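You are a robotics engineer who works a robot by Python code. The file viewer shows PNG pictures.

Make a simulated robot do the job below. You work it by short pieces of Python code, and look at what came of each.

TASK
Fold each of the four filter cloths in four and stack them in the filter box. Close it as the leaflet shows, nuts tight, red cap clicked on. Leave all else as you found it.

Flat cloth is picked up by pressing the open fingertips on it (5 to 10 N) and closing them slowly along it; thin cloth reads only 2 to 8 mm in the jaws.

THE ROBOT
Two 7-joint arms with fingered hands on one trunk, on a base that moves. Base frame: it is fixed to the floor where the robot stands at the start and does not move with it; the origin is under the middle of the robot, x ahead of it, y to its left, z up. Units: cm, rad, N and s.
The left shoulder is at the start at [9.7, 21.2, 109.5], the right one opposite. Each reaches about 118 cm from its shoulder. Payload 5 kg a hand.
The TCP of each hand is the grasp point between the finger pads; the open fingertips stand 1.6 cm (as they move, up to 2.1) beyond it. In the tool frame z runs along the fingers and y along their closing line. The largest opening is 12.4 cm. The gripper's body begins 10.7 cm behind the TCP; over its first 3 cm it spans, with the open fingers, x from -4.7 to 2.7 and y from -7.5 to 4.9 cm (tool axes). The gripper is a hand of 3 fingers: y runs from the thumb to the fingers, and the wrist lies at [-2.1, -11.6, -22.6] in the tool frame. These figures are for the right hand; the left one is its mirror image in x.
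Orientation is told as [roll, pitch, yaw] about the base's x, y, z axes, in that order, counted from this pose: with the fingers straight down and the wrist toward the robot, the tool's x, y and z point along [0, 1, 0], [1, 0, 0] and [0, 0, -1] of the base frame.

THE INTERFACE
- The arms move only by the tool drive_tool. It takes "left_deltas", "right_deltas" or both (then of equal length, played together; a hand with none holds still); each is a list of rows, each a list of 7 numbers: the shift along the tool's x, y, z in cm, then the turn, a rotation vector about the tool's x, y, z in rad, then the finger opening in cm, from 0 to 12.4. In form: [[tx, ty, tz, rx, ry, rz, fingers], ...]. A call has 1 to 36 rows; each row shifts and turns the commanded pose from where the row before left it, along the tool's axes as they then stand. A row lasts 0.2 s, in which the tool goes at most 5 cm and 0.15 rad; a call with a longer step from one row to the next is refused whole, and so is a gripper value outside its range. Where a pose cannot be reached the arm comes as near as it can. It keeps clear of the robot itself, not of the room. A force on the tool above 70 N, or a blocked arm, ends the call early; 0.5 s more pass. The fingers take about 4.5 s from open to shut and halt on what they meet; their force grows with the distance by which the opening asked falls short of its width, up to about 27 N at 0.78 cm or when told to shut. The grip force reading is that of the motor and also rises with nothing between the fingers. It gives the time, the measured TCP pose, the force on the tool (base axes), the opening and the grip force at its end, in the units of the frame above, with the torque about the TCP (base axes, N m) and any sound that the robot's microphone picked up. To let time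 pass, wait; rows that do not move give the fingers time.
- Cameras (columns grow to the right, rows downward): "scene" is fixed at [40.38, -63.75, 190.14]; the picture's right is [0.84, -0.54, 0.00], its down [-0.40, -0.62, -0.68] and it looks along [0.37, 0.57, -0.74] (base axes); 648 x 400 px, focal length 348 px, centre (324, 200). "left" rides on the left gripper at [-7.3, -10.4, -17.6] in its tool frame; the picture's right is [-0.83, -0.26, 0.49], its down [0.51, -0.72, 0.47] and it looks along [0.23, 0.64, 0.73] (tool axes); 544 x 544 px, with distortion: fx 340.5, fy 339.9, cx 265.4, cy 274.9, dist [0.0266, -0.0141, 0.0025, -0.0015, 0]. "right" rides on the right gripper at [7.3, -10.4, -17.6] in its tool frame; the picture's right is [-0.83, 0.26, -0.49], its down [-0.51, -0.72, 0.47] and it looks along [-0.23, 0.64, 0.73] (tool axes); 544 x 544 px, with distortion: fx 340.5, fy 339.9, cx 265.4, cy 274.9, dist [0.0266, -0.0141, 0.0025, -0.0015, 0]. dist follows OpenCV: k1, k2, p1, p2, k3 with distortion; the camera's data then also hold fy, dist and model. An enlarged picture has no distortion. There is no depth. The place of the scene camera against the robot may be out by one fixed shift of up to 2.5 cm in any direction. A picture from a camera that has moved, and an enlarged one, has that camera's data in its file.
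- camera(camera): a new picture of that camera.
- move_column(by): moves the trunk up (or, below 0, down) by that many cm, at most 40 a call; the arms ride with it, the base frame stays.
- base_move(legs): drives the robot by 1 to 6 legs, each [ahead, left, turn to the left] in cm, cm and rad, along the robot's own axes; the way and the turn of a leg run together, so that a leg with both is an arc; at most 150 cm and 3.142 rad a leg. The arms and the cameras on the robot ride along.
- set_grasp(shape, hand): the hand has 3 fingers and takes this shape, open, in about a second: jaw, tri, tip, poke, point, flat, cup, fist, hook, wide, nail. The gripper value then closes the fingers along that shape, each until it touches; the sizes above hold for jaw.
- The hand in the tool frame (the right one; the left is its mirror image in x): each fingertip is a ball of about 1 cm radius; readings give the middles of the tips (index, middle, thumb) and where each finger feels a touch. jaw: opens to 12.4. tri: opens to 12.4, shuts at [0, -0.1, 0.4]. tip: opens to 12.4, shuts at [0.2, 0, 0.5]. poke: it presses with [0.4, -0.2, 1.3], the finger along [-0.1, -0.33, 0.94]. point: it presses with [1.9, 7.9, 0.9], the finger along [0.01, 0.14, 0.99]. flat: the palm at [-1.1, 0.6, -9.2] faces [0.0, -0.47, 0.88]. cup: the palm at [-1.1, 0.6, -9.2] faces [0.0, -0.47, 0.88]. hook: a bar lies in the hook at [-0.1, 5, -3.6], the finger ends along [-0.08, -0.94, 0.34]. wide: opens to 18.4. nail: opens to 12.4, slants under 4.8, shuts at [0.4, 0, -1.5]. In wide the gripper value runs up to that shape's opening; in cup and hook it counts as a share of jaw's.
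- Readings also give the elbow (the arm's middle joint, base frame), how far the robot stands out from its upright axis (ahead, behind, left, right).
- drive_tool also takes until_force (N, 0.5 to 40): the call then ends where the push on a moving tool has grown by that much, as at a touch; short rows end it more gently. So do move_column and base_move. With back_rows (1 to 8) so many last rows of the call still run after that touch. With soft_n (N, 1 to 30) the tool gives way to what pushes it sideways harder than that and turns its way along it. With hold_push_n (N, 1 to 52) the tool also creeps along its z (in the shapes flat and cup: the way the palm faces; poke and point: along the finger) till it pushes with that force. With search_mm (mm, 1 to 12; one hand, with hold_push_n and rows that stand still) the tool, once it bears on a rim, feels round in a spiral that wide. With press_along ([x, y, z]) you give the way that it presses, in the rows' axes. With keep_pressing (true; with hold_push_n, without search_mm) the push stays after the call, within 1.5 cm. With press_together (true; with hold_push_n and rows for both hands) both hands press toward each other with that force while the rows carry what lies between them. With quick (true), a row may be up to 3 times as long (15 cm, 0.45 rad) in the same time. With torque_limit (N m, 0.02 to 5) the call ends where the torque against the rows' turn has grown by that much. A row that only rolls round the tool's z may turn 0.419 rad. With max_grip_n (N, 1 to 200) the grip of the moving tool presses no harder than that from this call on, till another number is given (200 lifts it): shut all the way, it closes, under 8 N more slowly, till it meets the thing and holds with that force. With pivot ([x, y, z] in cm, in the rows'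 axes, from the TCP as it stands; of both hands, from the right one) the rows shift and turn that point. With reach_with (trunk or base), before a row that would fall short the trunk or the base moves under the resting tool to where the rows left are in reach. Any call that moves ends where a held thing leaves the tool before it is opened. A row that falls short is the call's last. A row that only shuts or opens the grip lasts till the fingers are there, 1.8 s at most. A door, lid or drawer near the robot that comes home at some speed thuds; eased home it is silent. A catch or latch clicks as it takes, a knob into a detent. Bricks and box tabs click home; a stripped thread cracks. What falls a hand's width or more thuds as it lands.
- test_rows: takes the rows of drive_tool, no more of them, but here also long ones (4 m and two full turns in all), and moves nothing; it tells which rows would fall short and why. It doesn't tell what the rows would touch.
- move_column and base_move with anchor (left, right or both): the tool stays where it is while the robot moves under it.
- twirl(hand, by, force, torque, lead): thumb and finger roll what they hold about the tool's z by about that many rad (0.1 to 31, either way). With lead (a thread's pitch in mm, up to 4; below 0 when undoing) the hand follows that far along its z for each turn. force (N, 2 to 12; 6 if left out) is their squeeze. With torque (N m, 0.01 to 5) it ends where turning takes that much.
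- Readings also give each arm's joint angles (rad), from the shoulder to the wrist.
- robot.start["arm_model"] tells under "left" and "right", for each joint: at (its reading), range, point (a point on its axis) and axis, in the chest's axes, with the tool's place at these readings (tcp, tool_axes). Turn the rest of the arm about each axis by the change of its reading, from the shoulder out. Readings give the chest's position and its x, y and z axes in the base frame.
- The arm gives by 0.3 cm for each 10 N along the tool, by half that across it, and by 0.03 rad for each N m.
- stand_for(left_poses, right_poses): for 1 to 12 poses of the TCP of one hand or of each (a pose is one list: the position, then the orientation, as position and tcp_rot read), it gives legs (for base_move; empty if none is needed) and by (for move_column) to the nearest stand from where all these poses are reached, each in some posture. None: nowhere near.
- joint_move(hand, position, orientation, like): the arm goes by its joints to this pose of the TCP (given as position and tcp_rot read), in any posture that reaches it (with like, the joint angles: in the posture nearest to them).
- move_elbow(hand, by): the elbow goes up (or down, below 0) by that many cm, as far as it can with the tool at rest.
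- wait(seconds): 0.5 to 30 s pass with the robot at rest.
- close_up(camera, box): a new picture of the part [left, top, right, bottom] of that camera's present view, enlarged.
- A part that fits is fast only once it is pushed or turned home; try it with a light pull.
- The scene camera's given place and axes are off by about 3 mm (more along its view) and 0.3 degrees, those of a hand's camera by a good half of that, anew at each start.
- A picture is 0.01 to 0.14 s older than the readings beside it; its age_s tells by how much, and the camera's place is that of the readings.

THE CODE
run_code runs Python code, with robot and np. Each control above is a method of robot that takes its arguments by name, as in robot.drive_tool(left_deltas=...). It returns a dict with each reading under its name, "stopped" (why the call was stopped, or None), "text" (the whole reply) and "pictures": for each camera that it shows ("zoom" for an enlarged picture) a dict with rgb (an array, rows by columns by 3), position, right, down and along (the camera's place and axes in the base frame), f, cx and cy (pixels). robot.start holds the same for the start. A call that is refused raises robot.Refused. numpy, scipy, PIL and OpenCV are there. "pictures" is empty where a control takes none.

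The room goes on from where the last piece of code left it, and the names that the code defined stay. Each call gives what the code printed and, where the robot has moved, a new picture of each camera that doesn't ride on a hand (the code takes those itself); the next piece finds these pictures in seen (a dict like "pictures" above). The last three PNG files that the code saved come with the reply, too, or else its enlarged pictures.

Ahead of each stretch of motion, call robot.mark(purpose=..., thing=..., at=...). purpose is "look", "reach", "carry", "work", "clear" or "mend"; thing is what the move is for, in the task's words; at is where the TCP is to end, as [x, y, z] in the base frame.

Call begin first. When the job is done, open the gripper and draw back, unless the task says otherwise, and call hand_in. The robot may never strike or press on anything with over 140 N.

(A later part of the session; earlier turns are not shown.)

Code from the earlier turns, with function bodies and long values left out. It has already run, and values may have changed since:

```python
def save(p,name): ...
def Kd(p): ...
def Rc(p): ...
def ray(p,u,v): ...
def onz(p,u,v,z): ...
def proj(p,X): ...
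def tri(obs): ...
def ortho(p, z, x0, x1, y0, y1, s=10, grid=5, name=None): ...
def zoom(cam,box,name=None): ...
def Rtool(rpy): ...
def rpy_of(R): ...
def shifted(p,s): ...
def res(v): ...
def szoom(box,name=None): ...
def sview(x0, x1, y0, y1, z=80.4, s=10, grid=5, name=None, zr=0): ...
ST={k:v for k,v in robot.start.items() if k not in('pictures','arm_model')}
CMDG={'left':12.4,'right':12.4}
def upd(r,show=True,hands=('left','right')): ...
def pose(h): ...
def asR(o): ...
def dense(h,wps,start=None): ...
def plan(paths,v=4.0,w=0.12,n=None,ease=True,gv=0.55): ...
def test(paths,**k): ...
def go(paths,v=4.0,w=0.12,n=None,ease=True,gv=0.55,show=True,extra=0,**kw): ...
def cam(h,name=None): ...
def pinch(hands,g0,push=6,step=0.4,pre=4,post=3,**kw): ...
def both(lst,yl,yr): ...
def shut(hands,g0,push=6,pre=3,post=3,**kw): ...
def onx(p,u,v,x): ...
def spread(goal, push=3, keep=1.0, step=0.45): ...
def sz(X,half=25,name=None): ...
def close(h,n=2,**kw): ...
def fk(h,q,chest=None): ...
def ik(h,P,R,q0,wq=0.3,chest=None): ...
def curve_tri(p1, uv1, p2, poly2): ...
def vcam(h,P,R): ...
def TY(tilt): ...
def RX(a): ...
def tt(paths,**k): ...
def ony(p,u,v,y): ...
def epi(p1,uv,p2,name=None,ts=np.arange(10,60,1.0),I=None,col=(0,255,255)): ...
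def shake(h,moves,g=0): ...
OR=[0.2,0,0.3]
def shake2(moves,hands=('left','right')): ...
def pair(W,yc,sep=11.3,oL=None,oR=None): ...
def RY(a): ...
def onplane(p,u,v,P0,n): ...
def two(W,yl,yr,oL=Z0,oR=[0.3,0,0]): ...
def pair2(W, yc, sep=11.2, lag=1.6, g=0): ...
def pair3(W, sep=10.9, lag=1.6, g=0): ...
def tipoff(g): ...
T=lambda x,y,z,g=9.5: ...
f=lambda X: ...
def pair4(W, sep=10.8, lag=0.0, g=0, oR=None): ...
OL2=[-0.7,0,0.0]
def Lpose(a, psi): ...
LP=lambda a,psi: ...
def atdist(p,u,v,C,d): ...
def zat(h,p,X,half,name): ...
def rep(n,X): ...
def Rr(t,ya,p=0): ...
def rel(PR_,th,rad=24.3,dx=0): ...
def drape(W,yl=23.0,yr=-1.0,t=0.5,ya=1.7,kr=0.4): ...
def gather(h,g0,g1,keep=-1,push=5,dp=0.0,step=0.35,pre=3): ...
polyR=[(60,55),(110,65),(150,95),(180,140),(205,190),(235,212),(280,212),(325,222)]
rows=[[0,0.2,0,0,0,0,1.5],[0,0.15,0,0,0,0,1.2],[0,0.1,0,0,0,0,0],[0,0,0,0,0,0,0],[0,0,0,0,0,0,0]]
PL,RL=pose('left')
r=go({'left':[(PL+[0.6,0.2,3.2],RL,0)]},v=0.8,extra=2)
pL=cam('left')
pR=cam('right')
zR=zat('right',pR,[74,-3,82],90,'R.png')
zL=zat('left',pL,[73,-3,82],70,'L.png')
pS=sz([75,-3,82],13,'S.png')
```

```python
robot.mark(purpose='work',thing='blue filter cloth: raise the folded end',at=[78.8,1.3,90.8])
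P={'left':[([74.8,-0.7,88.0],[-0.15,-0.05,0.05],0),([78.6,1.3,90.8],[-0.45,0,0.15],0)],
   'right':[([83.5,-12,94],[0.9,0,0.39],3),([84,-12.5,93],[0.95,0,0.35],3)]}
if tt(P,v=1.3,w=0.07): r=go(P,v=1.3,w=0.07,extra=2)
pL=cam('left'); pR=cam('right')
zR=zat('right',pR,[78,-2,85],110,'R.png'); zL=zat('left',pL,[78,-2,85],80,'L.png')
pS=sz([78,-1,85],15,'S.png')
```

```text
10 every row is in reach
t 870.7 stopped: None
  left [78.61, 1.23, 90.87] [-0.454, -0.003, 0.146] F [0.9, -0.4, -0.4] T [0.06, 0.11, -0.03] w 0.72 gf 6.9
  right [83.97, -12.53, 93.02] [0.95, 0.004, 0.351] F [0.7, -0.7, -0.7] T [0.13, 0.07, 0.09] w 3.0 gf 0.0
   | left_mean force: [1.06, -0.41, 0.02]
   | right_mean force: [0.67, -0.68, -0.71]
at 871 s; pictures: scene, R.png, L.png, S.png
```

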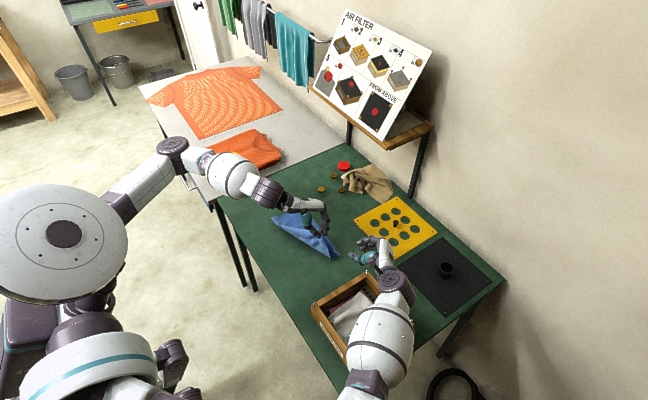

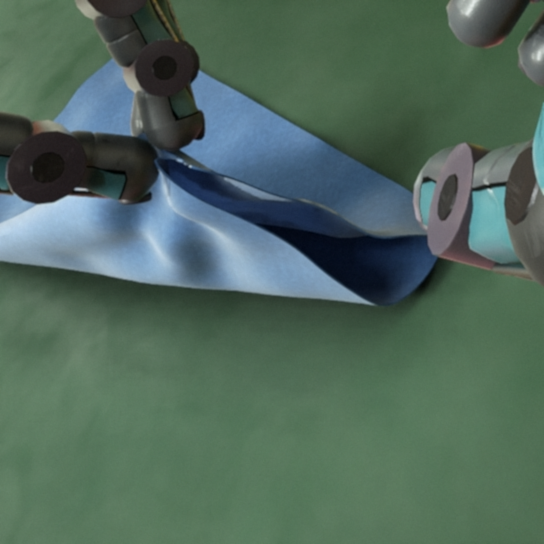

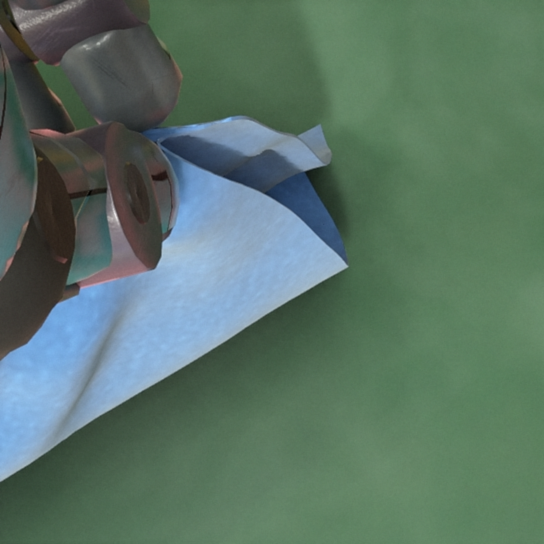

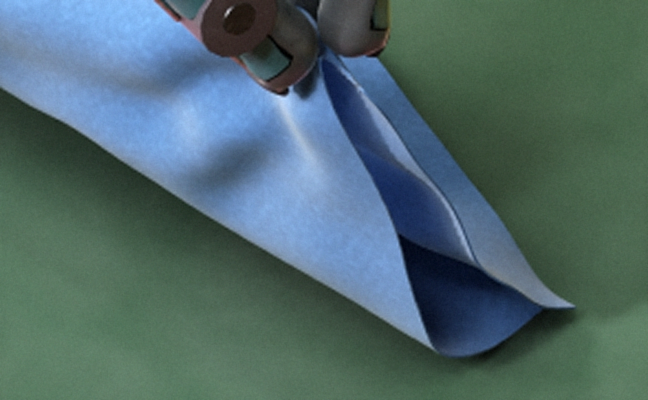

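```python
topL=[(160,137),(200,124),(243,117),(275,130),(305,145),(328,165),(331,153),(321,124)]
botL=[(160,140),(190,165),(230,182),(268,193),(305,225),(348,265)]
print('top')
for uv in [(350,80),(400,140),(440,195),(475,262),(520,295),(550,307),(575,305)]: print(uv,curve_tri(pS,uv,zL,topL))
print('bot')
for uv in [(335,110),(365,170),(395,225),(415,295),(440,352),(470,356),(510,335)]: print(uv,curve_tri(pS,uv,zL,botL+[(330,215),(303,170)]))
topR=[(160,155),(200,170),(260,188),(320,205),(365,233),(425,232)]
botR=[(160,160),(200,205),(265,228),(330,275),(385,305),(415,290),(435,258)]
print('topR')
for uv in topL[1:6]: print(uv,curve_tri(zL,uv,zR,topR))
print('botR')
for uv in botL[1:]: print(uv,curve_tri(zL,uv,zR,botR))
```

```text
top
(350, 80) (array([78.2, -1.5, 91.4]), 0.0, array([254., 121.]))
(400, 140) (array([79.3, -2.3, 88.9]), 0.0, array([280., 132.]))
(440, 195) (array([80.1, -3.1, 86.7]), 0.0, array([304., 144.]))
(475, 262) (array([80.7, -4. , 84.2]), 0.04, array([328., 165.]))
(520, 295) (array([82. , -4.3, 81.9]), 0.0, array([323., 161.]))
(550, 307) (array([83.1, -4.3, 80.5]), 0.0, array([312., 151.]))
(575, 305) (array([84.2, -4.1, 79.4]), 0.0, array([291., 138.]))
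bot
(335, 110) (array([78.1, -1. , 89.6]), 0.0, array([225., 180.]))
(365, 170) (array([77.9, -2.7, 89. ]), 0.0, array([314., 189.]))
(395, 225) (array([78.9, -2.7, 85.7]), 0.0, array([296., 217.]))
(415, 295) (array([79. , -3.6, 83.5]), 0.0, array([332., 250.]))
(440, 352) (array([79.4, -4.3, 81.3]), 0.04, array([348., 265.]))
(470, 356) (array([80.5, -4.2, 80. ]), 0.0, array([330., 248.]))
(510, 335) (array([82.3, -3.5, 78.7]), 0.01, array([286., 209.]))
topR
(200, 124) (array([79.1, -0.7, 90.1]), 0.0, array([188., 166.]))
(243, 117) (array([79.4, -1.6, 89.5]), 0.0, array([218., 175.]))
(275, 130) (array([80.4, -2.5, 87. ]), 0.0, array([292., 197.]))
(305, 145) (array([80.9, -3.4, 85.2]), 0.01, array([342., 219.]))
(328, 165) (array([80.9, -3.9, 84.3]), 0.13, array([365., 233.]))
botR
(190, 165) (array([78.5, -0.4, 89.5]), 0.01, array([182., 184.]))
(230, 182) (array([78.4, -1.1, 88.9]), 0.0, array([200., 205.]))
(268, 193) (array([79.1, -2.1, 86.8]), 0.0, array([265., 228.]))
(305, 225) (array([79.2, -3. , 84.7]), 0.0, array([314., 263.]))
(348, 265) (array([79.5, -4.3, 81.5]), 0.1, array([385., 305.]))
at 871 s; pictures: none, as the robot has not moved
```

```python
oR2=[1.0,0,0.33]; zt=Rtool(oR2)[:,2]; G=np.array([80.0,-2.1,84.3])
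robot.mark(purpose='reach',thing='blue filter cloth: both corners',at=list(G))
P={'left':[([79.0,1.6,92.3],[-0.5,0,0.15],0)],'right':[(G-4.8*zt,oR2,3.4)]}
if tt(P,v=1.8): r=go(P,v=1.8,extra=2)
pL=cam('left'); pR=cam('right')
zR=zat('right',pR,[79,-2,86],100,'R.png'); zL=zat('left',pL,[79,-2,85],70,'L.png')
pS=sz([79,-2,85],13,'S.png')
```

```text
7 every row is in reach
t 872.6 stopped: None
  left [78.93, 1.67, 92.21] [-0.492, 0.0, 0.152] F [0.9, 0.0, 0.0] T [0.03, 0.15, -0.08] w 0.72 gf 7.7
  right [81.31, -5.9, 86.88] [0.998, -0.007, 0.328] F [0.7, -0.9, -0.7] T [0.14, 0.08, 0.11] w 3.38 gf 0.0
   | left_mean force: [0.92, -0.07, -0.01]
   | right_mean force: [0.92, -0.77, -0.73]
at 873 s; pictures: scene, R.png, L.png, S.png
```

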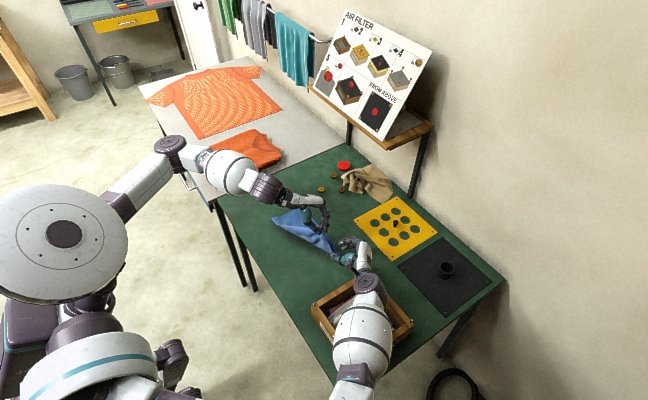

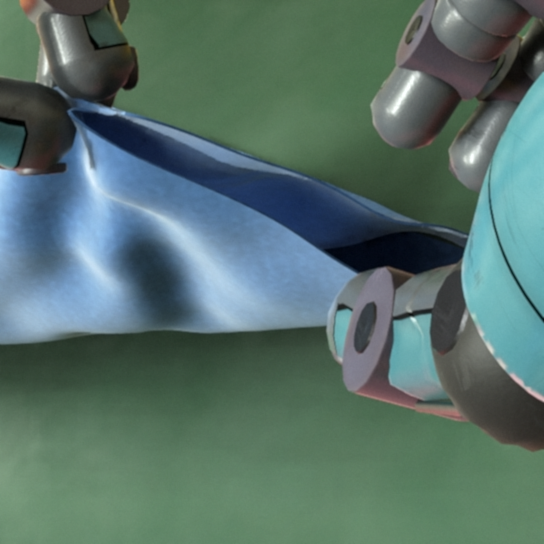

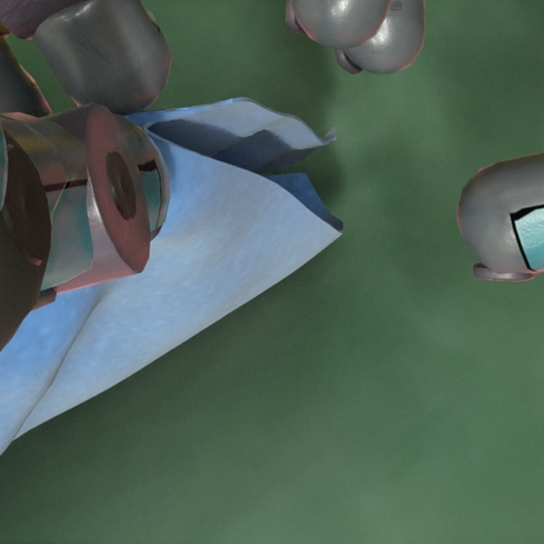

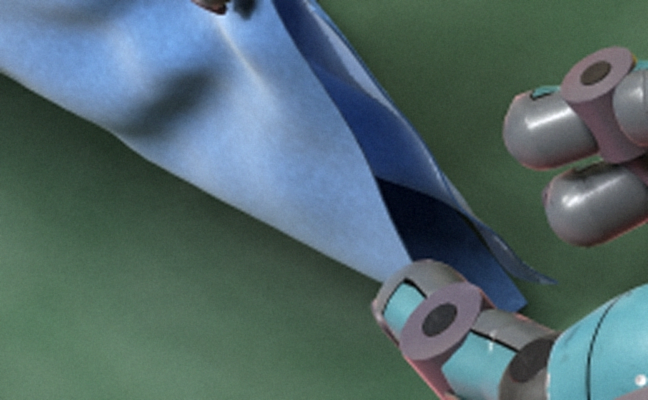

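```python
print('topC',tri([(zL,335,130),(pS,556,283)]),'botC',tri([(zL,305,174),(pS,527,303)]))
topR=[(80,105),(160,122),(260,160),(330,187),(400,215),(465,235)]; botR=[(75,112),(150,165),(260,212),(320,250),(355,272)]
for uv in [(245,98),(270,108),(295,118),(312,131),(325,142)]: print('top',uv,curve_tri(zL,uv,zR,topR))
for uv in [(205,157),(265,177),(305,203),(325,218)]: print('bot',uv,curve_tri(zL,uv,zR,botR))
print(onz(zL,343,232,80.8))
```

```text
topC (array([83.79, -4.78, 81.58]), [0.05, 0.05]) botC (array([83.47, -4.08, 80.08]), [0.04, 0.04])
top (245, 98) (array([80. , -1.3, 90.6]), 0.0, array([177., 128.]))
top (270, 108) (array([80.5, -1.9, 89.1]), 0.0, array([243., 154.]))
top (295, 118) (array([81.2, -2.7, 87.4]), 0.0, array([315., 181.]))
top (312, 131) (array([82. , -3.4, 85.3]), 0.0, array([391., 212.]))
top (325, 142) (array([82.8, -4.1, 83.2]), 0.06, array([460., 233.]))
bot (205, 157) (array([79.1, -0.4, 90.3]), 0.0, array([141., 158.]))
bot (265, 177) (array([79.8, -1.8, 87.8]), 0.0, array([251., 208.]))
bot (305, 203) (array([80.1, -2.8, 85.8]), 0.0, array([326., 254.]))
bot (325, 218) (array([80.1, -3.3, 85. ]), 0.06, array([354., 271.]))
[81.56 -4.5  80.8 ]
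at 873 s; pictures: none, as the robot has not moved
```

```python
G=np.array([80.9,-2.3,83.8])
P={'right':[(G-2.5*zt,oR2,3.6),(G,oR2,3.6)]}
r=go(P,v=1.2,extra=1)
pL=cam('left'); zL=zat('left',pL,[79,-2,85],70,'L.png')
if abs(ST['right_force'][2])<2.5:
    r=close('right',3,max_grip_n=7)
pL=cam('left'); pR=cam('right')
zR=zat('left',pL,[79,-2,85],70,'R.png')
pS=sz([80,-2,84],12,'S.png')
```

```text
t 874.4 stopped: None
  right [80.86, -2.27, 83.8] [0.998, 0.007, 0.33] F [1.0, -0.9, -0.3] T [0.08, 0.1, 0.16] w 3.65 gf 0.0
t 876.8 stopped: None
  right [80.87, -2.28, 83.81] [1.0, 0.007, 0.33] F [0.9, -0.9, 0.0] T [0.09, 0.1, 0.14] w 0.0 gf 7.3
   | left_mean force: [0.88, -0.16, -0.09]
   | right_mean force: [1.01, -0.89, -0.07]
   tips [[0.96, 0.54, 0.53], [-1.58, 0.56, 0.49], [-0.03, -1.17, 0.54]]
at 877 s; pictures: scene, L.png, R.png, S.png
```

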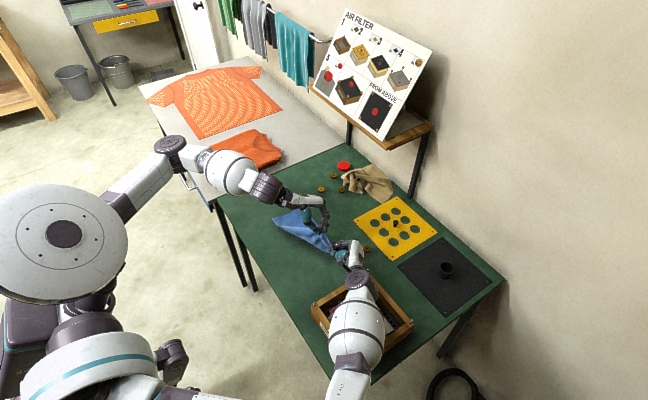

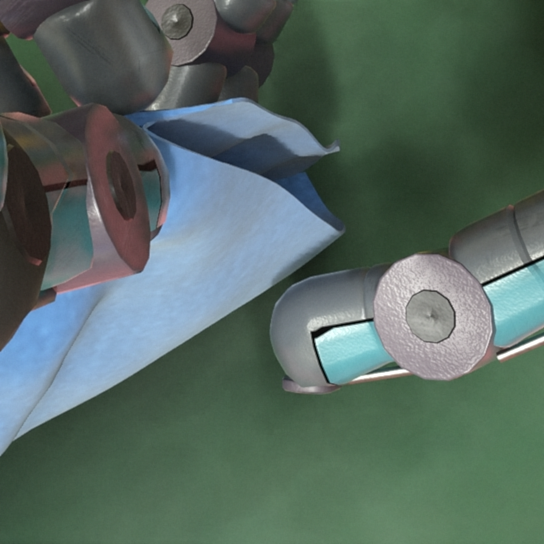

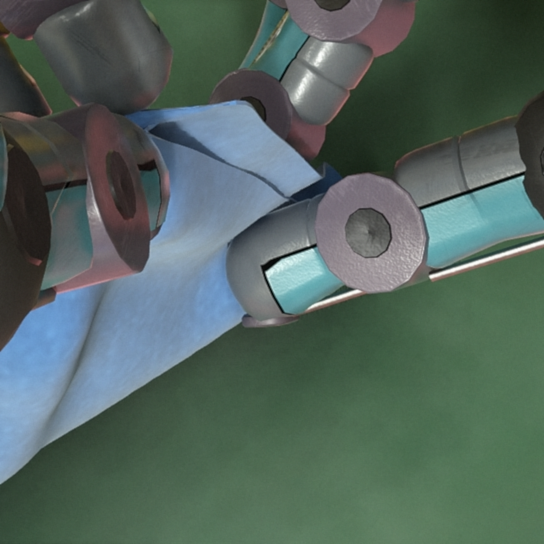

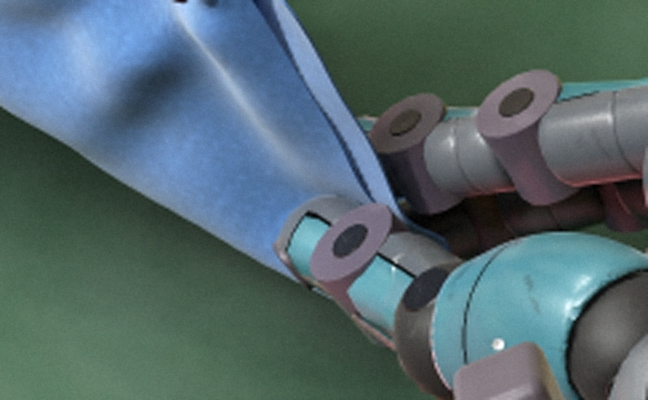

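```python
PL,RL=pose('left');PR,RR=pose('right'); sep=float(np.linalg.norm(PL-PR)); print(sep)
def pr(C,d):
    d=np.array(d,float);d=d/np.linalg.norm(d)*sep/2; return np.array(C)+d,np.array(C)-d
S_=[pr([78.5,2,94],[-1.5,5.5,7.5]),pr([76,3,102],[-0.8,8,5]),pr([72,0,111],[0,9.3,2]),pr([67,-7,117],[0,1,0])]
P={'left':[(S_[0][0],[-0.55,0,0.12],0),(S_[1][0],[-0.6,0,0.08],0),(S_[2][0],[-0.65,0,0.03],0),(S_[3][0],OL2,0)],
   'right':[(S_[0][1],[0.85,0,0.33],0),(S_[1][1],[0.65,0,0.32],0),(S_[2][1],[0.4,0,0.3],0),(S_[3][1],OR,0)]}
robot.mark(purpose='carry',thing='blue filter cloth',at=[67,-2.3,117])
if tt(P,v=3): r=go(P,v=3,extra=4)
pL=cam('left','L.png'); pR=cam('right','R.png')
pS=sz([67,-7,100],36,'S.png')
```

```text
9.469403360296779
15 every row is in reach
t 880.7 stopped: None
  left [66.98, -2.19, 117.04] [-0.707, 0.002, 0.002] F [0.8, -0.3, 0.0] T [0.05, 0.12, -0.09] w 0.72 gf 6.9
  right [66.88, -11.85, 116.92] [0.204, 0.0, 0.299] F [0.1, -0.1, -0.1] T [-0.01, 0.04, 0.0] w 0.0 gf 6.7
   | left_mean force: [0.83, -0.41, -0.01]
   | right_mean force: [-0.01, -0.19, -0.15]
at 881 s; pictures: scene, L.png, R.png, S.png
```

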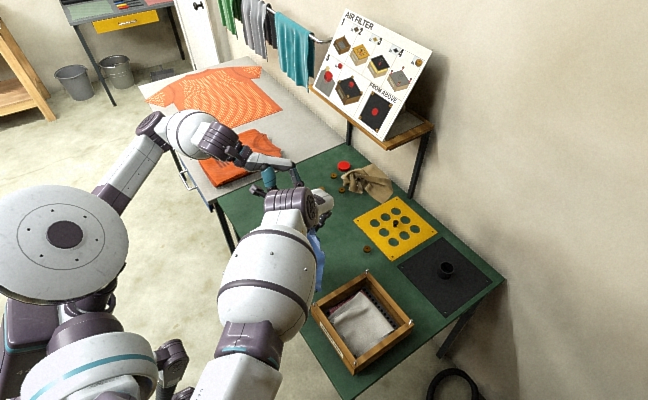

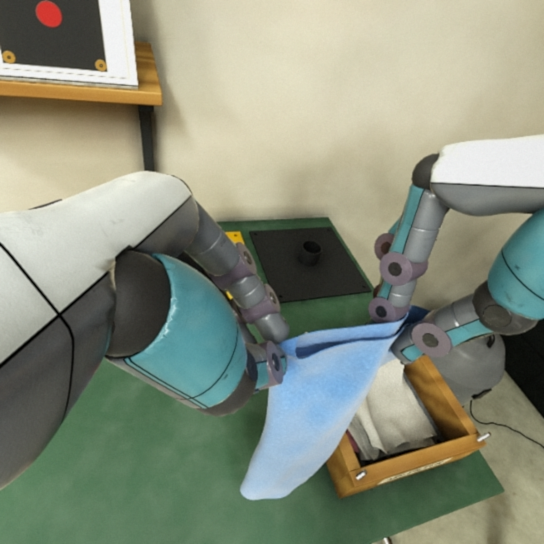

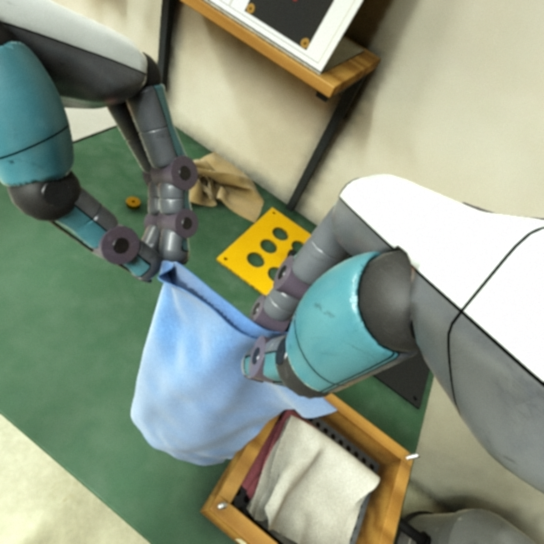

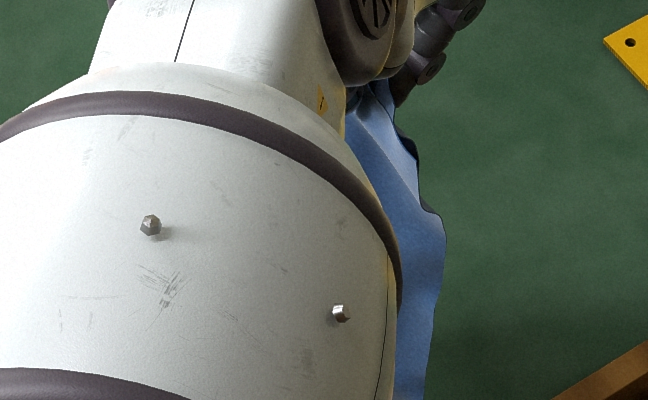

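```python
zL=zoom('left',[220,290,440,510],'L.png'); zR=zoom('right',[115,245,345,475],'R.png')
pS=sz([69,-8,97],34,'S.png')
```

```text
at 882 s; pictures: L.png, R.png, S.png
```

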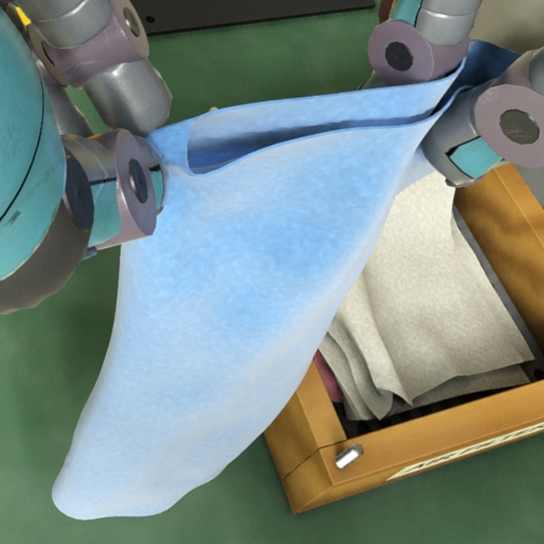

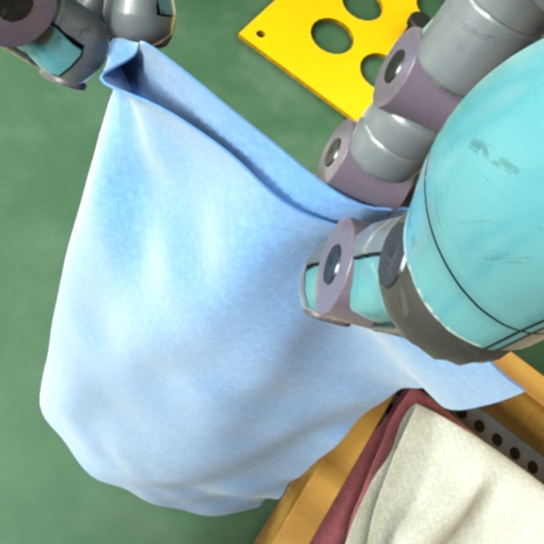

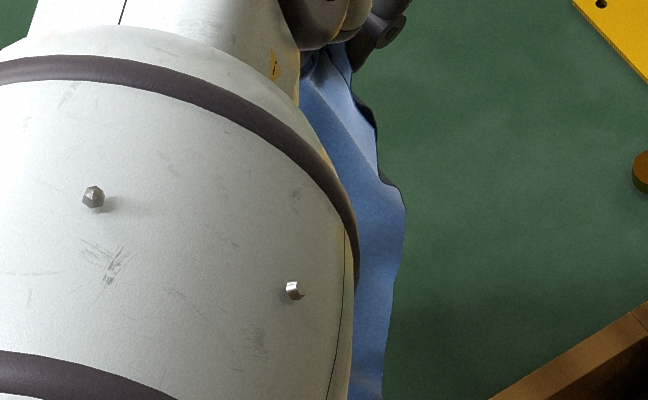

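```python
tailR=[(45,360),(40,405),(65,440),(100,478),(150,500),(215,517),(260,510),(278,498),(300,475),(350,435),(400,390)]
for uv in [(70,450),(53,492),(70,515),(100,519),(135,518),(165,510),(190,490),(215,475),(265,428),(315,350)]: print(uv,curve_tri(zL,uv,zR,tailR), onx(zL,*uv,67))
for uv in tailR: print(uv,onx(zR,*uv,66.5))
print(onx(zR,525,392,67))
```

```text
(70, 450) (array([ 88.3, -23.5, -12.8]), 0.0, array([232., 514.])) [67.   -5.1  86.67]
(53, 492) (array([64.9, -3.4, 89.3]), 0.01, array([ 42., 386.])) [67.   -5.27 77.59]
(70, 515) (array([64.9, -5.2, 82. ]), 0.0, array([ 64., 439.])) [67.   -7.49 68.83]
(100, 519) (array([65.3, -7.9, 76.6]), 0.16, array([ 99., 476.])) [ 67.   -10.39  64.03]
(135, 518) (array([63.9, -8. , 85. ]), 0.3, array([ 94., 472.])) [ 67.   -13.84  60.11]
(165, 510) (array([63.2, -8.6, 88.9]), 0.25, array([ 99., 476.])) [ 67.   -16.39  59.79]
(190, 490) (array([62.6, -8.2, 95.2]), 0.0, array([ 85., 462.])) [ 67.   -17.12  65.38]
(215, 475) (array([ 61.5,  -6.7, 103.5]), 0.0, array([ 46., 414.])) [ 67.   -18.27  68.5 ]
(265, 428) (array([ 61.4,  -6.5, 109.5]), 0.0, array([ 44., 368.])) [ 67.   -18.68  79.47]
(315, 350) (array([ 66.7, -16.1,  95.3]), 0.01, array([281., 495.])) [ 67.   -16.67  94.08]
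(45, 360) [66.5  -2.04 86.58]
(40, 405) [66.5  -1.89 76.12]
(65, 440) [66.5  -4.26 72.55]
(100, 478) [66.5  -7.66 70.29]
(150, 500) [ 66.5  -11.4   75.86]
(215, 517) [ 66.5  -14.9   84.15]
(260, 510) [ 66.5  -16.02  91.63]
(278, 498) [ 66.5  -16.03  95.3 ]
(300, 475) [ 66.5  -15.75 100.02]
(350, 435) [ 66.5  -15.61 107.09]
(400, 390) [ 66.5  -15.39 112.48]
[ 67.   -17.61 116.1 ]
at 882 s; pictures: none, as the robot has not moved
```

```python
sepB=9.6
W=[(62,-16,119,0,0),(58.5,-26.3,118.7,0,0),(59.3,-27.2,111.8,0,0),(63.8,-27.3,110.5,.05,0),(70,-27.3,107.6,.2,.35),(76,-27.3,103.3,.3,.6)]
P=pair4(W,sepB,0)
robot.mark(purpose='carry',thing='blue filter cloth into the box',at=[76,-22.5,103.3])
if tt(P,v=3): r=go(P,v=3,extra=2)
pL=cam('left'); pR=cam('right')
zL=zoom('left',[200,290,454,544],'L.png'); zR=zoom('right',[60,245,359,544],'R.png')
pS=sz([68,-28,92],32,'S.png')
```

```text
18 every row is in reach
t 886.2 stopped: None
  left [76.06, -22.47, 103.33] [-0.698, 0.293, -0.002] F [0.6, -0.3, 0.3] T [0.08, 0.11, -0.08] w 0.72 gf 6.9
  right [76.07, -32.07, 103.42] [0.286, 0.279, 0.318] F [0.2, 0.2, -0.2] T [-0.07, 0.08, 0.0] w 0.0 gf 6.7
   | left_mean force: [0.98, -0.19, -0.08]
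   | right_mean force: [0.77, 0.33, -0.38]
at 886 s; pictures: scene, L.png, R.png, S.png
```

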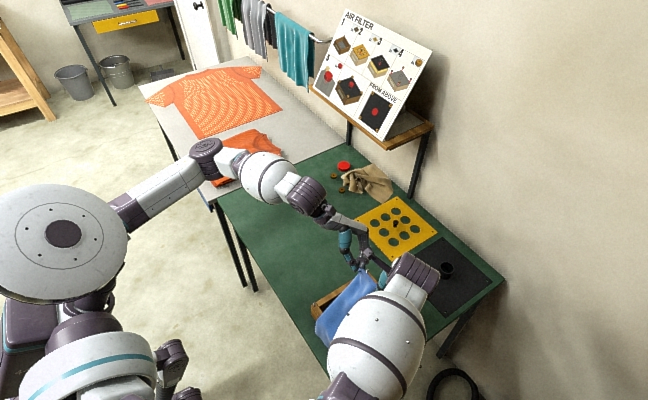

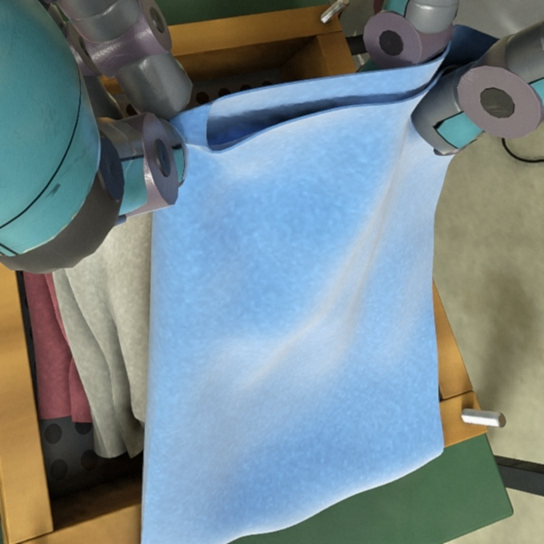

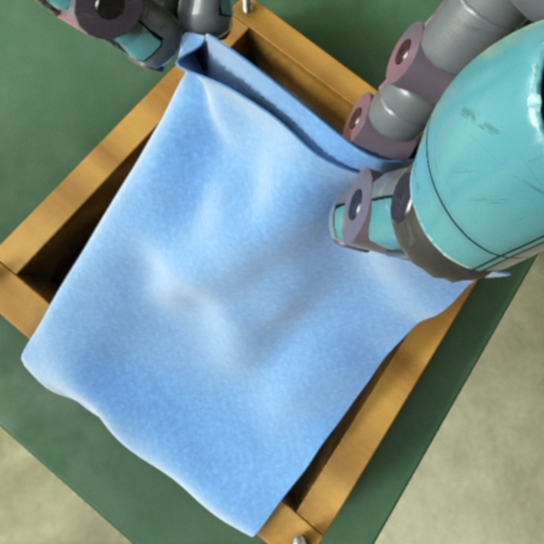

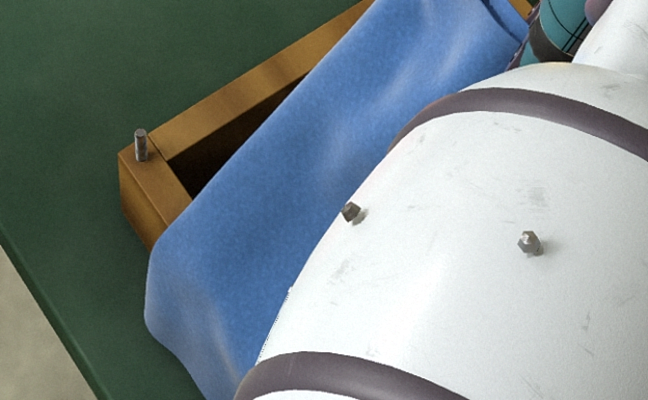

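```python
for z_,uv in [(zR,(22,358)),(zR,(256,535)),(zL,(443,450)),(zL,(142,520)),(pS,(148,262)),(pS,(146,322))]: print(uv,onz(z_,*uv,87.6))
print(tri([(zR,256,535),(zL,443,450)]))
for uv in [(80,260),(130,170),(300,470),(380,370),(440,315)]: print(uv,onplane(zR,*uv,np.array([63,0,88]),np.array([-0.76,0,0.65])))
```

```text
(22, 358) [ 62.06 -23.31  87.6 ]
(256, 535) [ 63.07 -37.68  87.6 ]
(443, 450) [ 62.62 -37.86  87.6 ]
(142, 520) [ 63.62 -23.45  87.6 ]
(148, 262) [ 60.51 -24.12  87.6 ]
(146, 322) [ 58.9  -26.54  87.6 ]
(array([ 62.95, -37.6 ,  88.02]), [0.22, 0.22])
(80, 260) [ 67.64 -23.56  93.42]
(130, 170) [ 71.75 -23.78  98.23]
(300, 470) [ 66.99 -36.88  92.66]
(380, 370) [ 71.97 -36.34  98.48]
(440, 315) [ 74.51 -36.5  101.46]
at 886 s; pictures: none, as the robot has not moved
```

```python
W=[(80.5,-27.0,98.5,.35,.7),(83.5,-26.8,94.8,.35,.75),(86.5,-26.7,93.1,.4,.9),(88.8,-26.7,92.4,.45,1.1)]
P=pair4(W,sepB,0)
robot.mark(purpose='carry',thing='blue filter cloth into the box',at=[88.8,-21.9,92.4])
if tt(P,v=1.8): r=go(P,v=1.8,extra=2)
pL=cam('left'); pR=cam('right')
zL=zoom('left',[200,290,454,544],'L.png'); zR=zoom('right',[60,245,359,544],'R.png')
pS=sz([70,-28,87],26,'S.png')
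```

```text
12 every row is in reach
t 889.6 stopped: None
  left [88.86, -21.94, 92.42] [-0.709, 0.45, 0.001] F [1.1, -0.4, -0.3] T [0.05, 0.17, -0.14] w 0.72 gf 6.6
  right [88.79, -31.55, 92.27] [0.345, 0.431, 0.33] F [0.2, 0.1, -0.2] T [-0.06, 0.07, -0.01] w 0.0 gf 7.1
   | left_mean force: [0.91, -0.54, -0.08]
   | right_mean force: [0.29, 0.06, -0.35]
at 890 s; pictures: scene, L.png, R.png, S.png
```

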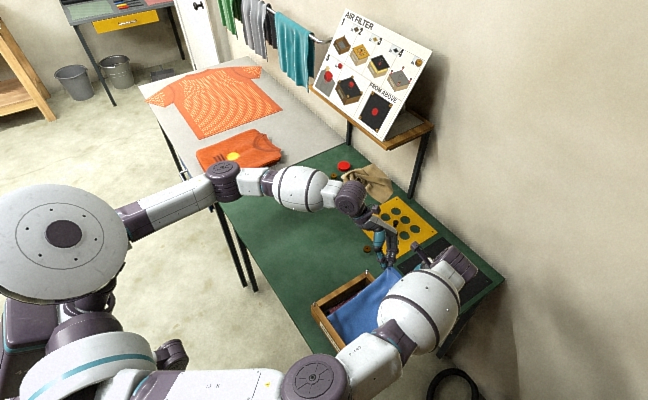

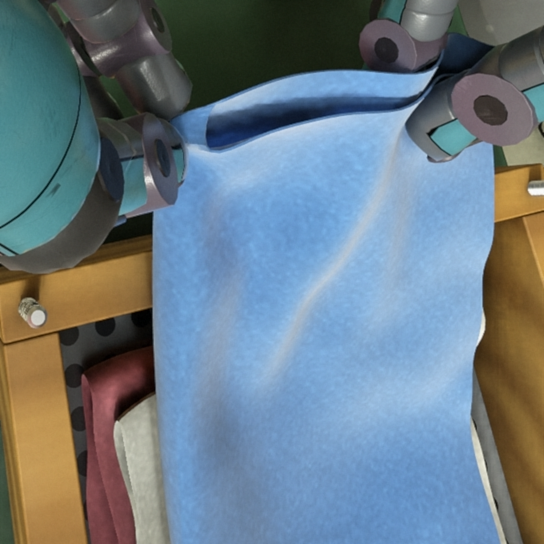

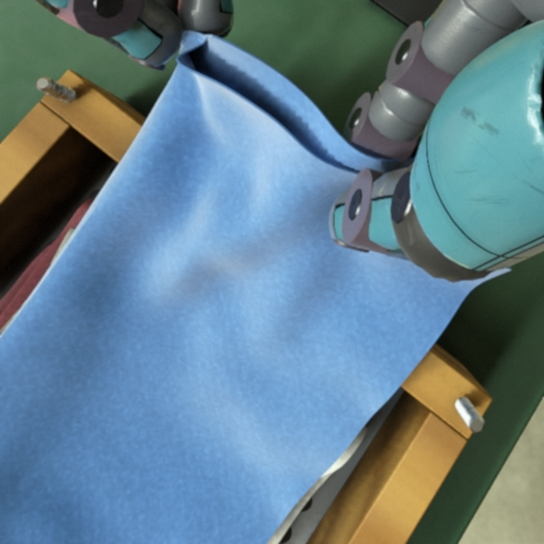

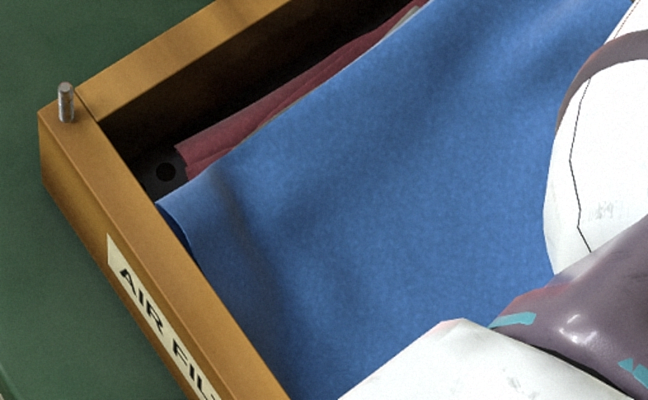

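```python
P=pair4([(90.6,-26.6,92.2,.45,1.1)],sepB,0)
if tt(P,v=0.8): r=go(P,v=0.8,extra=2)
pL=cam('left','L.png'); pR=cam('right','R.png')
pS=sz([70,-28,87],26,'S.png')
```

```text
4 every row is in reach
t 891.0 stopped: None
  left [90.56, -21.76, 92.25] [-0.695, 0.452, 0.006] F [1.0, -0.2, -0.4] T [0.0, 0.15, -0.12] w 0.72 gf 7.5
  right [90.63, -31.41, 92.23] [0.345, 0.431, 0.33] F [0.1, 0.1, -0.2] T [-0.04, 0.06, -0.01] w 0.0 gf 6.7
   | left_mean force: [0.82, -0.25, -0.09]
   | right_mean force: [0.32, -0.07, -0.18]
at 891 s; pictures: scene, L.png, R.png, S.png
```

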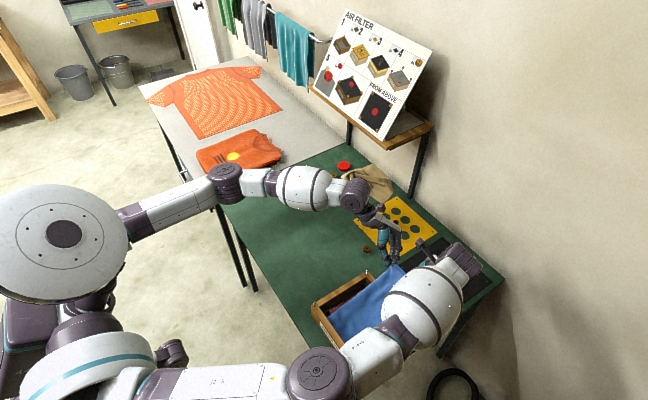

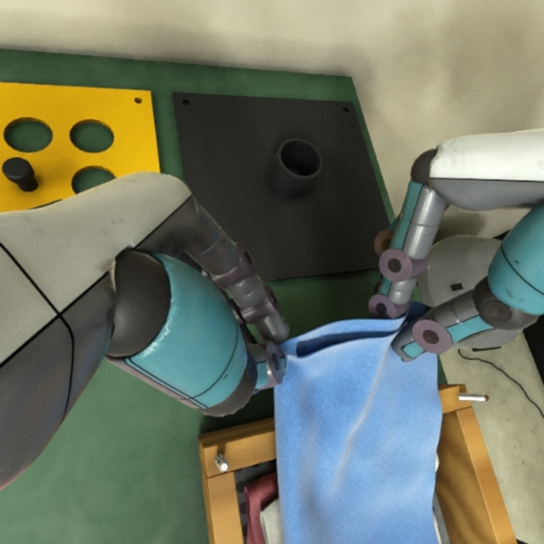

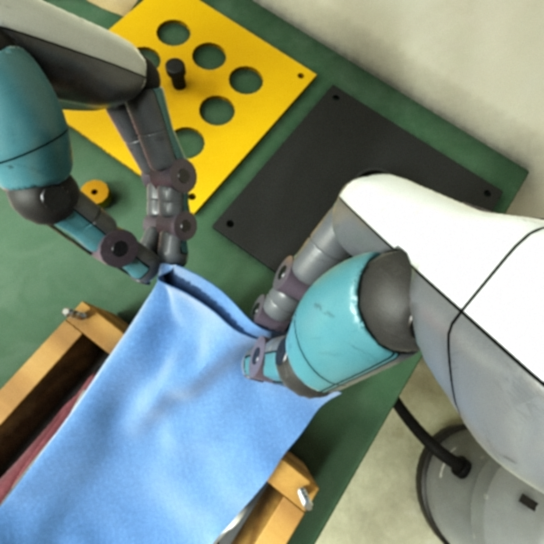

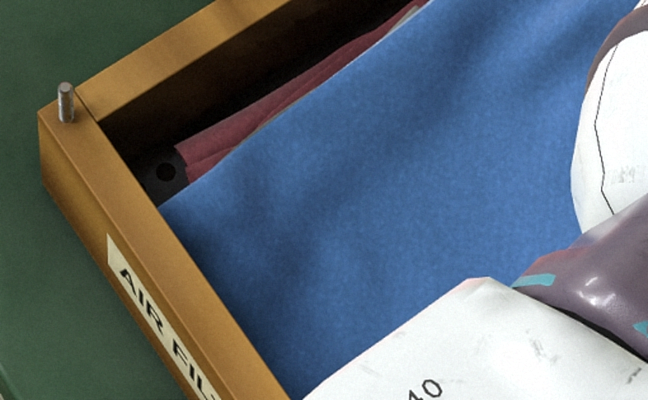

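```python
print(onz(pS,162,207,84.2),onz(pS,330,80,84.6),onz(pL,281,540,84.8),onz(pL,434,520,84.8),onz(pR,5,520,84.8))
A=pair4([(86.3,-26.8,95.8,.3,.6),(80.5,-27.0,97.0,.1,.1)],sepB,0)
P={'left':A['left']+[([78.4,-22.5,96.8],[-0.7,0,-0.35],0),([74.8,-22.8,95.8],LP(-0.5,.95),0),([71.0,-23.1,92.9],LP(-.85,1.0),0),([68.4,-23.3,89.7],LP(-1.15,1.05),0)],
   'right':A['right']+[([78.6,-31.8,96.3],RY(0)@Rtool(OR),0),([75.3,-31.8,94.9],RY(-.2)@Rtool(OR),0),([72.0,-31.8,92.1],RY(-.45)@Rtool(OR),0),([69.5,-31.8,89.1],RY(-.6)@Rtool(OR),0)]}
robot.mark(purpose='work',thing='blue filter cloth: second fold',at=[68.4,-23.3,89.7])
if tt(P,v=2): r=go(P,v=2,extra=2)
pL=cam('left','L.png'); pR=cam('right','R.png')
pS=sz([72,-28,87],26,'S.png')
```

```text
[ 65.1  -23.43  84.2 ] [ 74.02 -22.76  84.6 ] [ 77.46 -22.67  84.8 ] [ 75.49 -35.52  84.8 ] [ 70.43 -23.86  84.8 ]
24 every row is in reach
t 895.3 stopped: stopped in row 19 (left hand): the held thing left the tool; the commanded pose is now the measured one
  left [73.43, -22.81, 94.83] [-1.017, -0.342, -1.072] F [1.3, -0.2, -0.3] T [-0.01, 0.1, -0.24] w 0.0 gf 5.4
  right [74.13, -31.79, 93.91] [0.105, -0.289, 0.317] F [0.5, 0.2, 0.0] T [-0.05, 0.11, 0.01] w 0.0 gf 6.6
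at 896 s; pictures: scene, L.png, R.png, S.png
```

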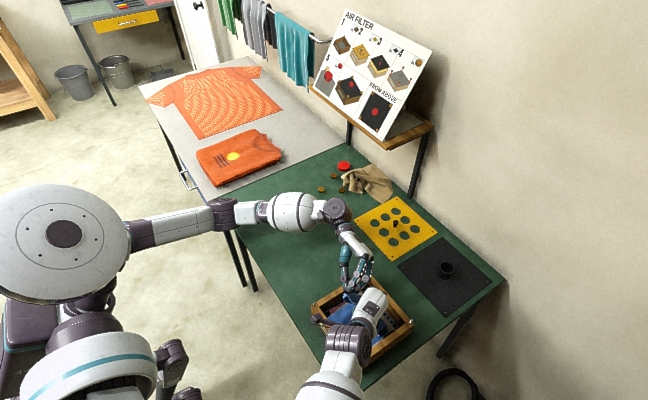

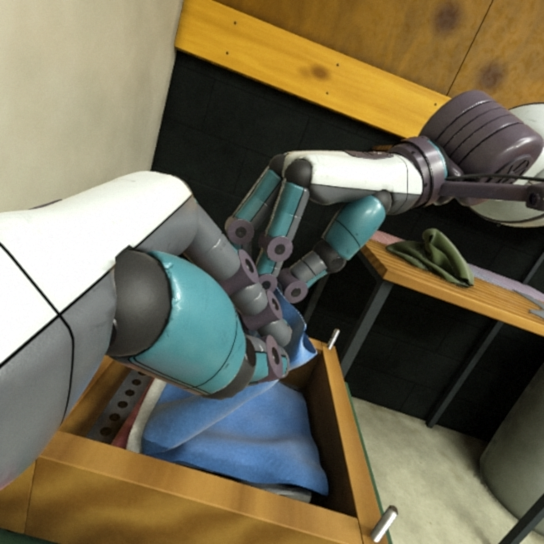

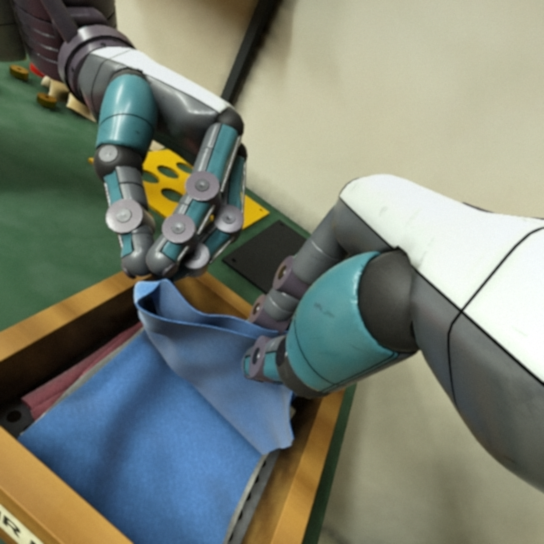

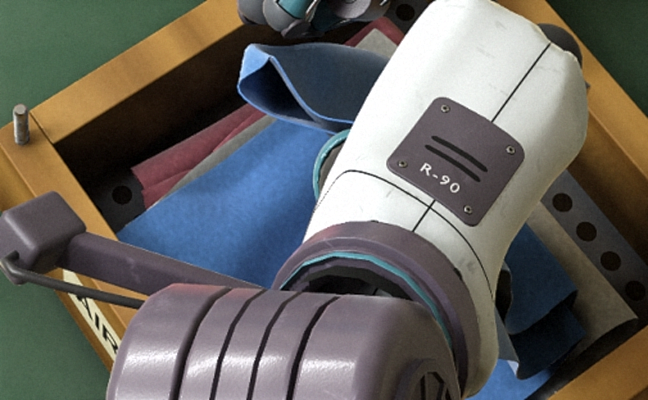

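```python
print(onz(pS,117,237,84.2), tri([(pS,247,46),(pR,137,283)]))
PL,RL=pose('left')
P={'left':[(PL+[0.5,1.0,1.5],RL,0.8),(PL+[1,3,3.5],RL,1.6)],
   'right':[([72.0,-31.6,92.1],RY(-.45)@Rtool(OR),0),([69.6,-31.4,89.1],RY(-.6)@Rtool(OR),0)]}
robot.mark(purpose='work',thing='blue filter cloth: second fold',at=[69.6,-31.4,89.1])
if tt(P,v=1.5): r=go(P,v=1.5,extra=2)
pL=cam('left','L.png'); pR=cam('right','R.png')
pS=sz([72,-28,87],26,'S.png')
```

```text
[ 64.91 -23.64  84.2 ] (array([ 70.52, -24.02,  95.13]), [0.01, 0.01])
6 every row is in reach
t 897.7 stopped: None
  left [74.39, -19.83, 98.35] [-1.017, -0.34, -1.072] F [1.0, -0.6, -0.3] T [-0.01, 0.08, -0.23] w 1.67 gf 0.1
  right [69.53, -31.41, 89.09] [0.002, -0.567, 0.356] F [0.6, -0.5, 0.1] T [0.02, 0.1, 0.09] w 0.0 gf 6.8
   | left_mean force: [0.99, -0.48, -0.11]
   | right_mean force: [0.48, -0.26, 0.14]
at 898 s; pictures: scene, L.png, R.png, S.png
```

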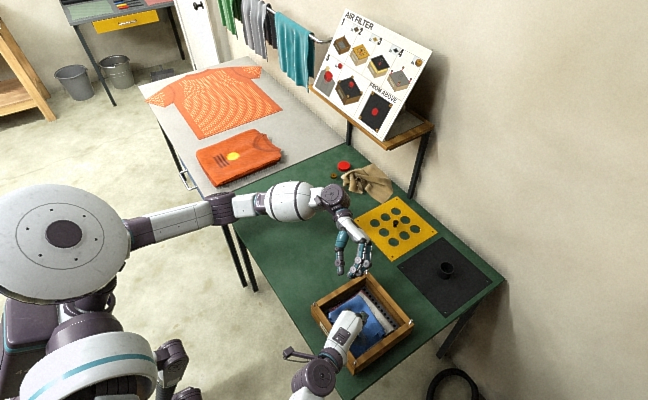

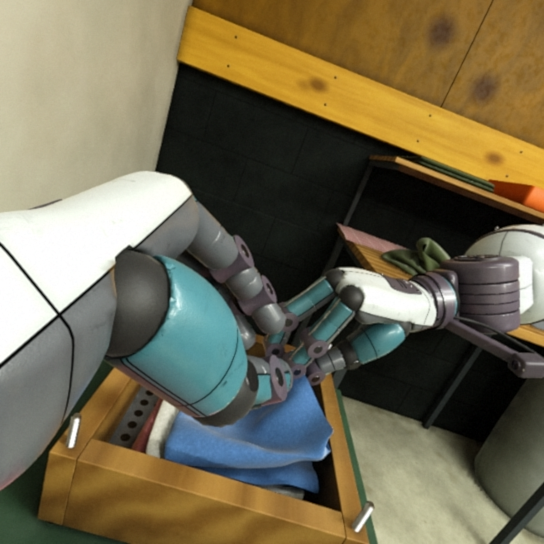

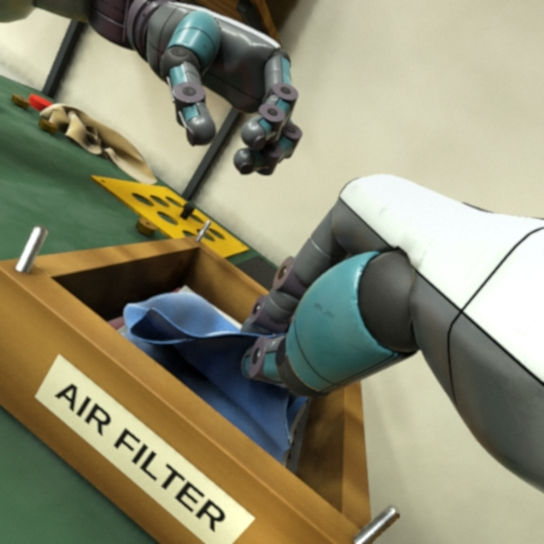

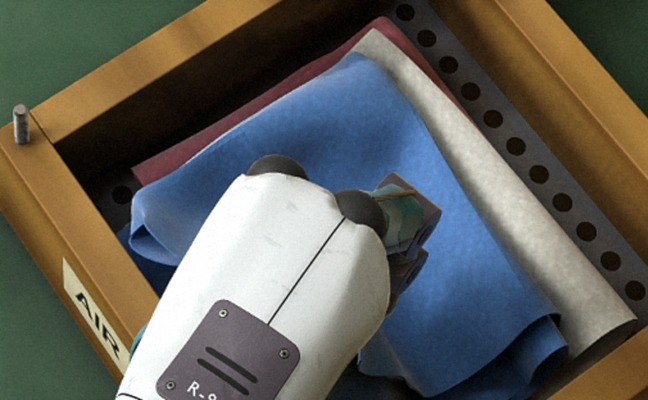

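```python
zR=zoom('right',[200,340,350,490],'R.png'); zL=zoom('left',[230,350,380,500],'L.png')
pS=sz([70,-34,86],16,'S.png')
```

```text
at 898 s; pictures: R.png, L.png, S.png
```

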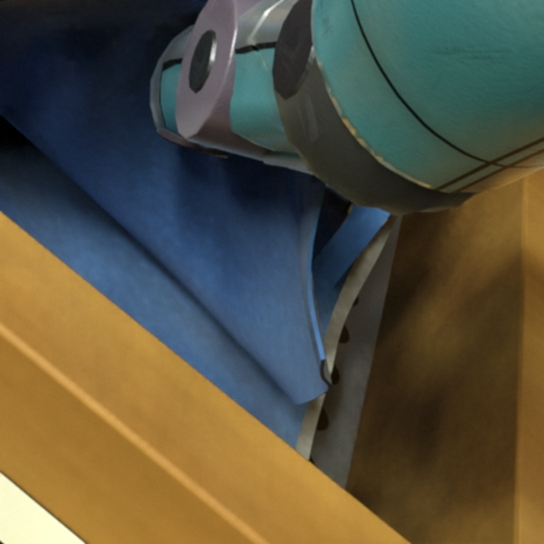

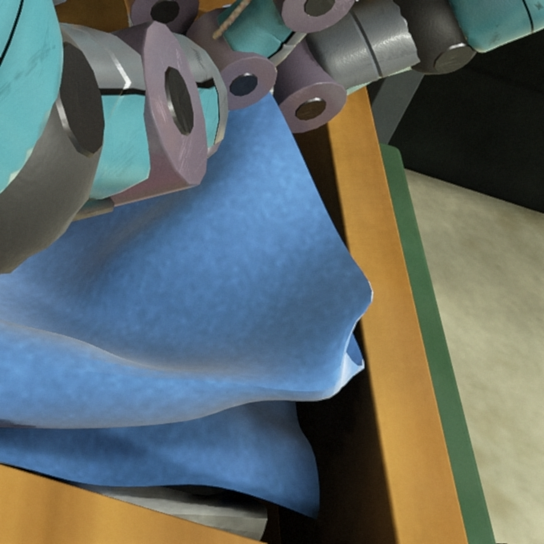

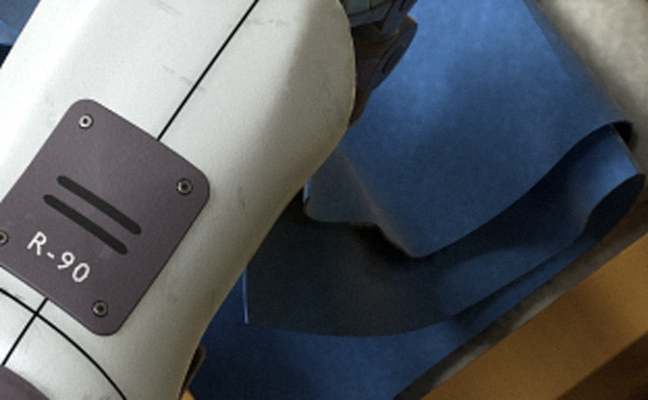

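```python
Rq=RY(-.58)@Rtool(OR)
P={'right':[([68.9,-31.8,88.7],Rq,0),([68.9,-31.8,88.8],Rq,1.5),([66.8,-32.3,91.3],Rq,1.8),([66,-34,97],RY(-.3)@Rtool(OR),2.2),([68,-40,106],[0.6,0,0.3],3)],
   'left':[([74.5,-19,99],RL,2),([75,-17,100],RL,2.4),([76,-13,101],[-0.8,-0.25,-0.8],2.8),([78,-5,103],[-0.5,-0.1,-0.5],3),([82,5,103],[-0.2,0,-0.2],3)]}
robot.mark(purpose='clear',thing='blue filter cloth',at=[68,-40,106])
if tt(P,v=3): r=go(P,v=3,extra=1)
pL=cam('left','L.png'); pR=cam('right','R.png')
pS=sz([73,-29,86],24,'S.png')
```

```text
18 every row is in reach
t 902.1 stopped: None
  right [68.02, -40.01, 105.99] [0.597, -0.003, 0.302] F [0.7, -0.5, -0.4] T [0.06, 0.12, 0.07] w 3.08 gf 0.0
  left [81.99, 4.99, 102.89] [-0.202, -0.005, -0.201] F [0.5, -0.2, -0.1] T [0.05, 0.08, -0.03] w 3.04 gf 0.1
at 902 s; pictures: scene, L.png, R.png, S.png
```

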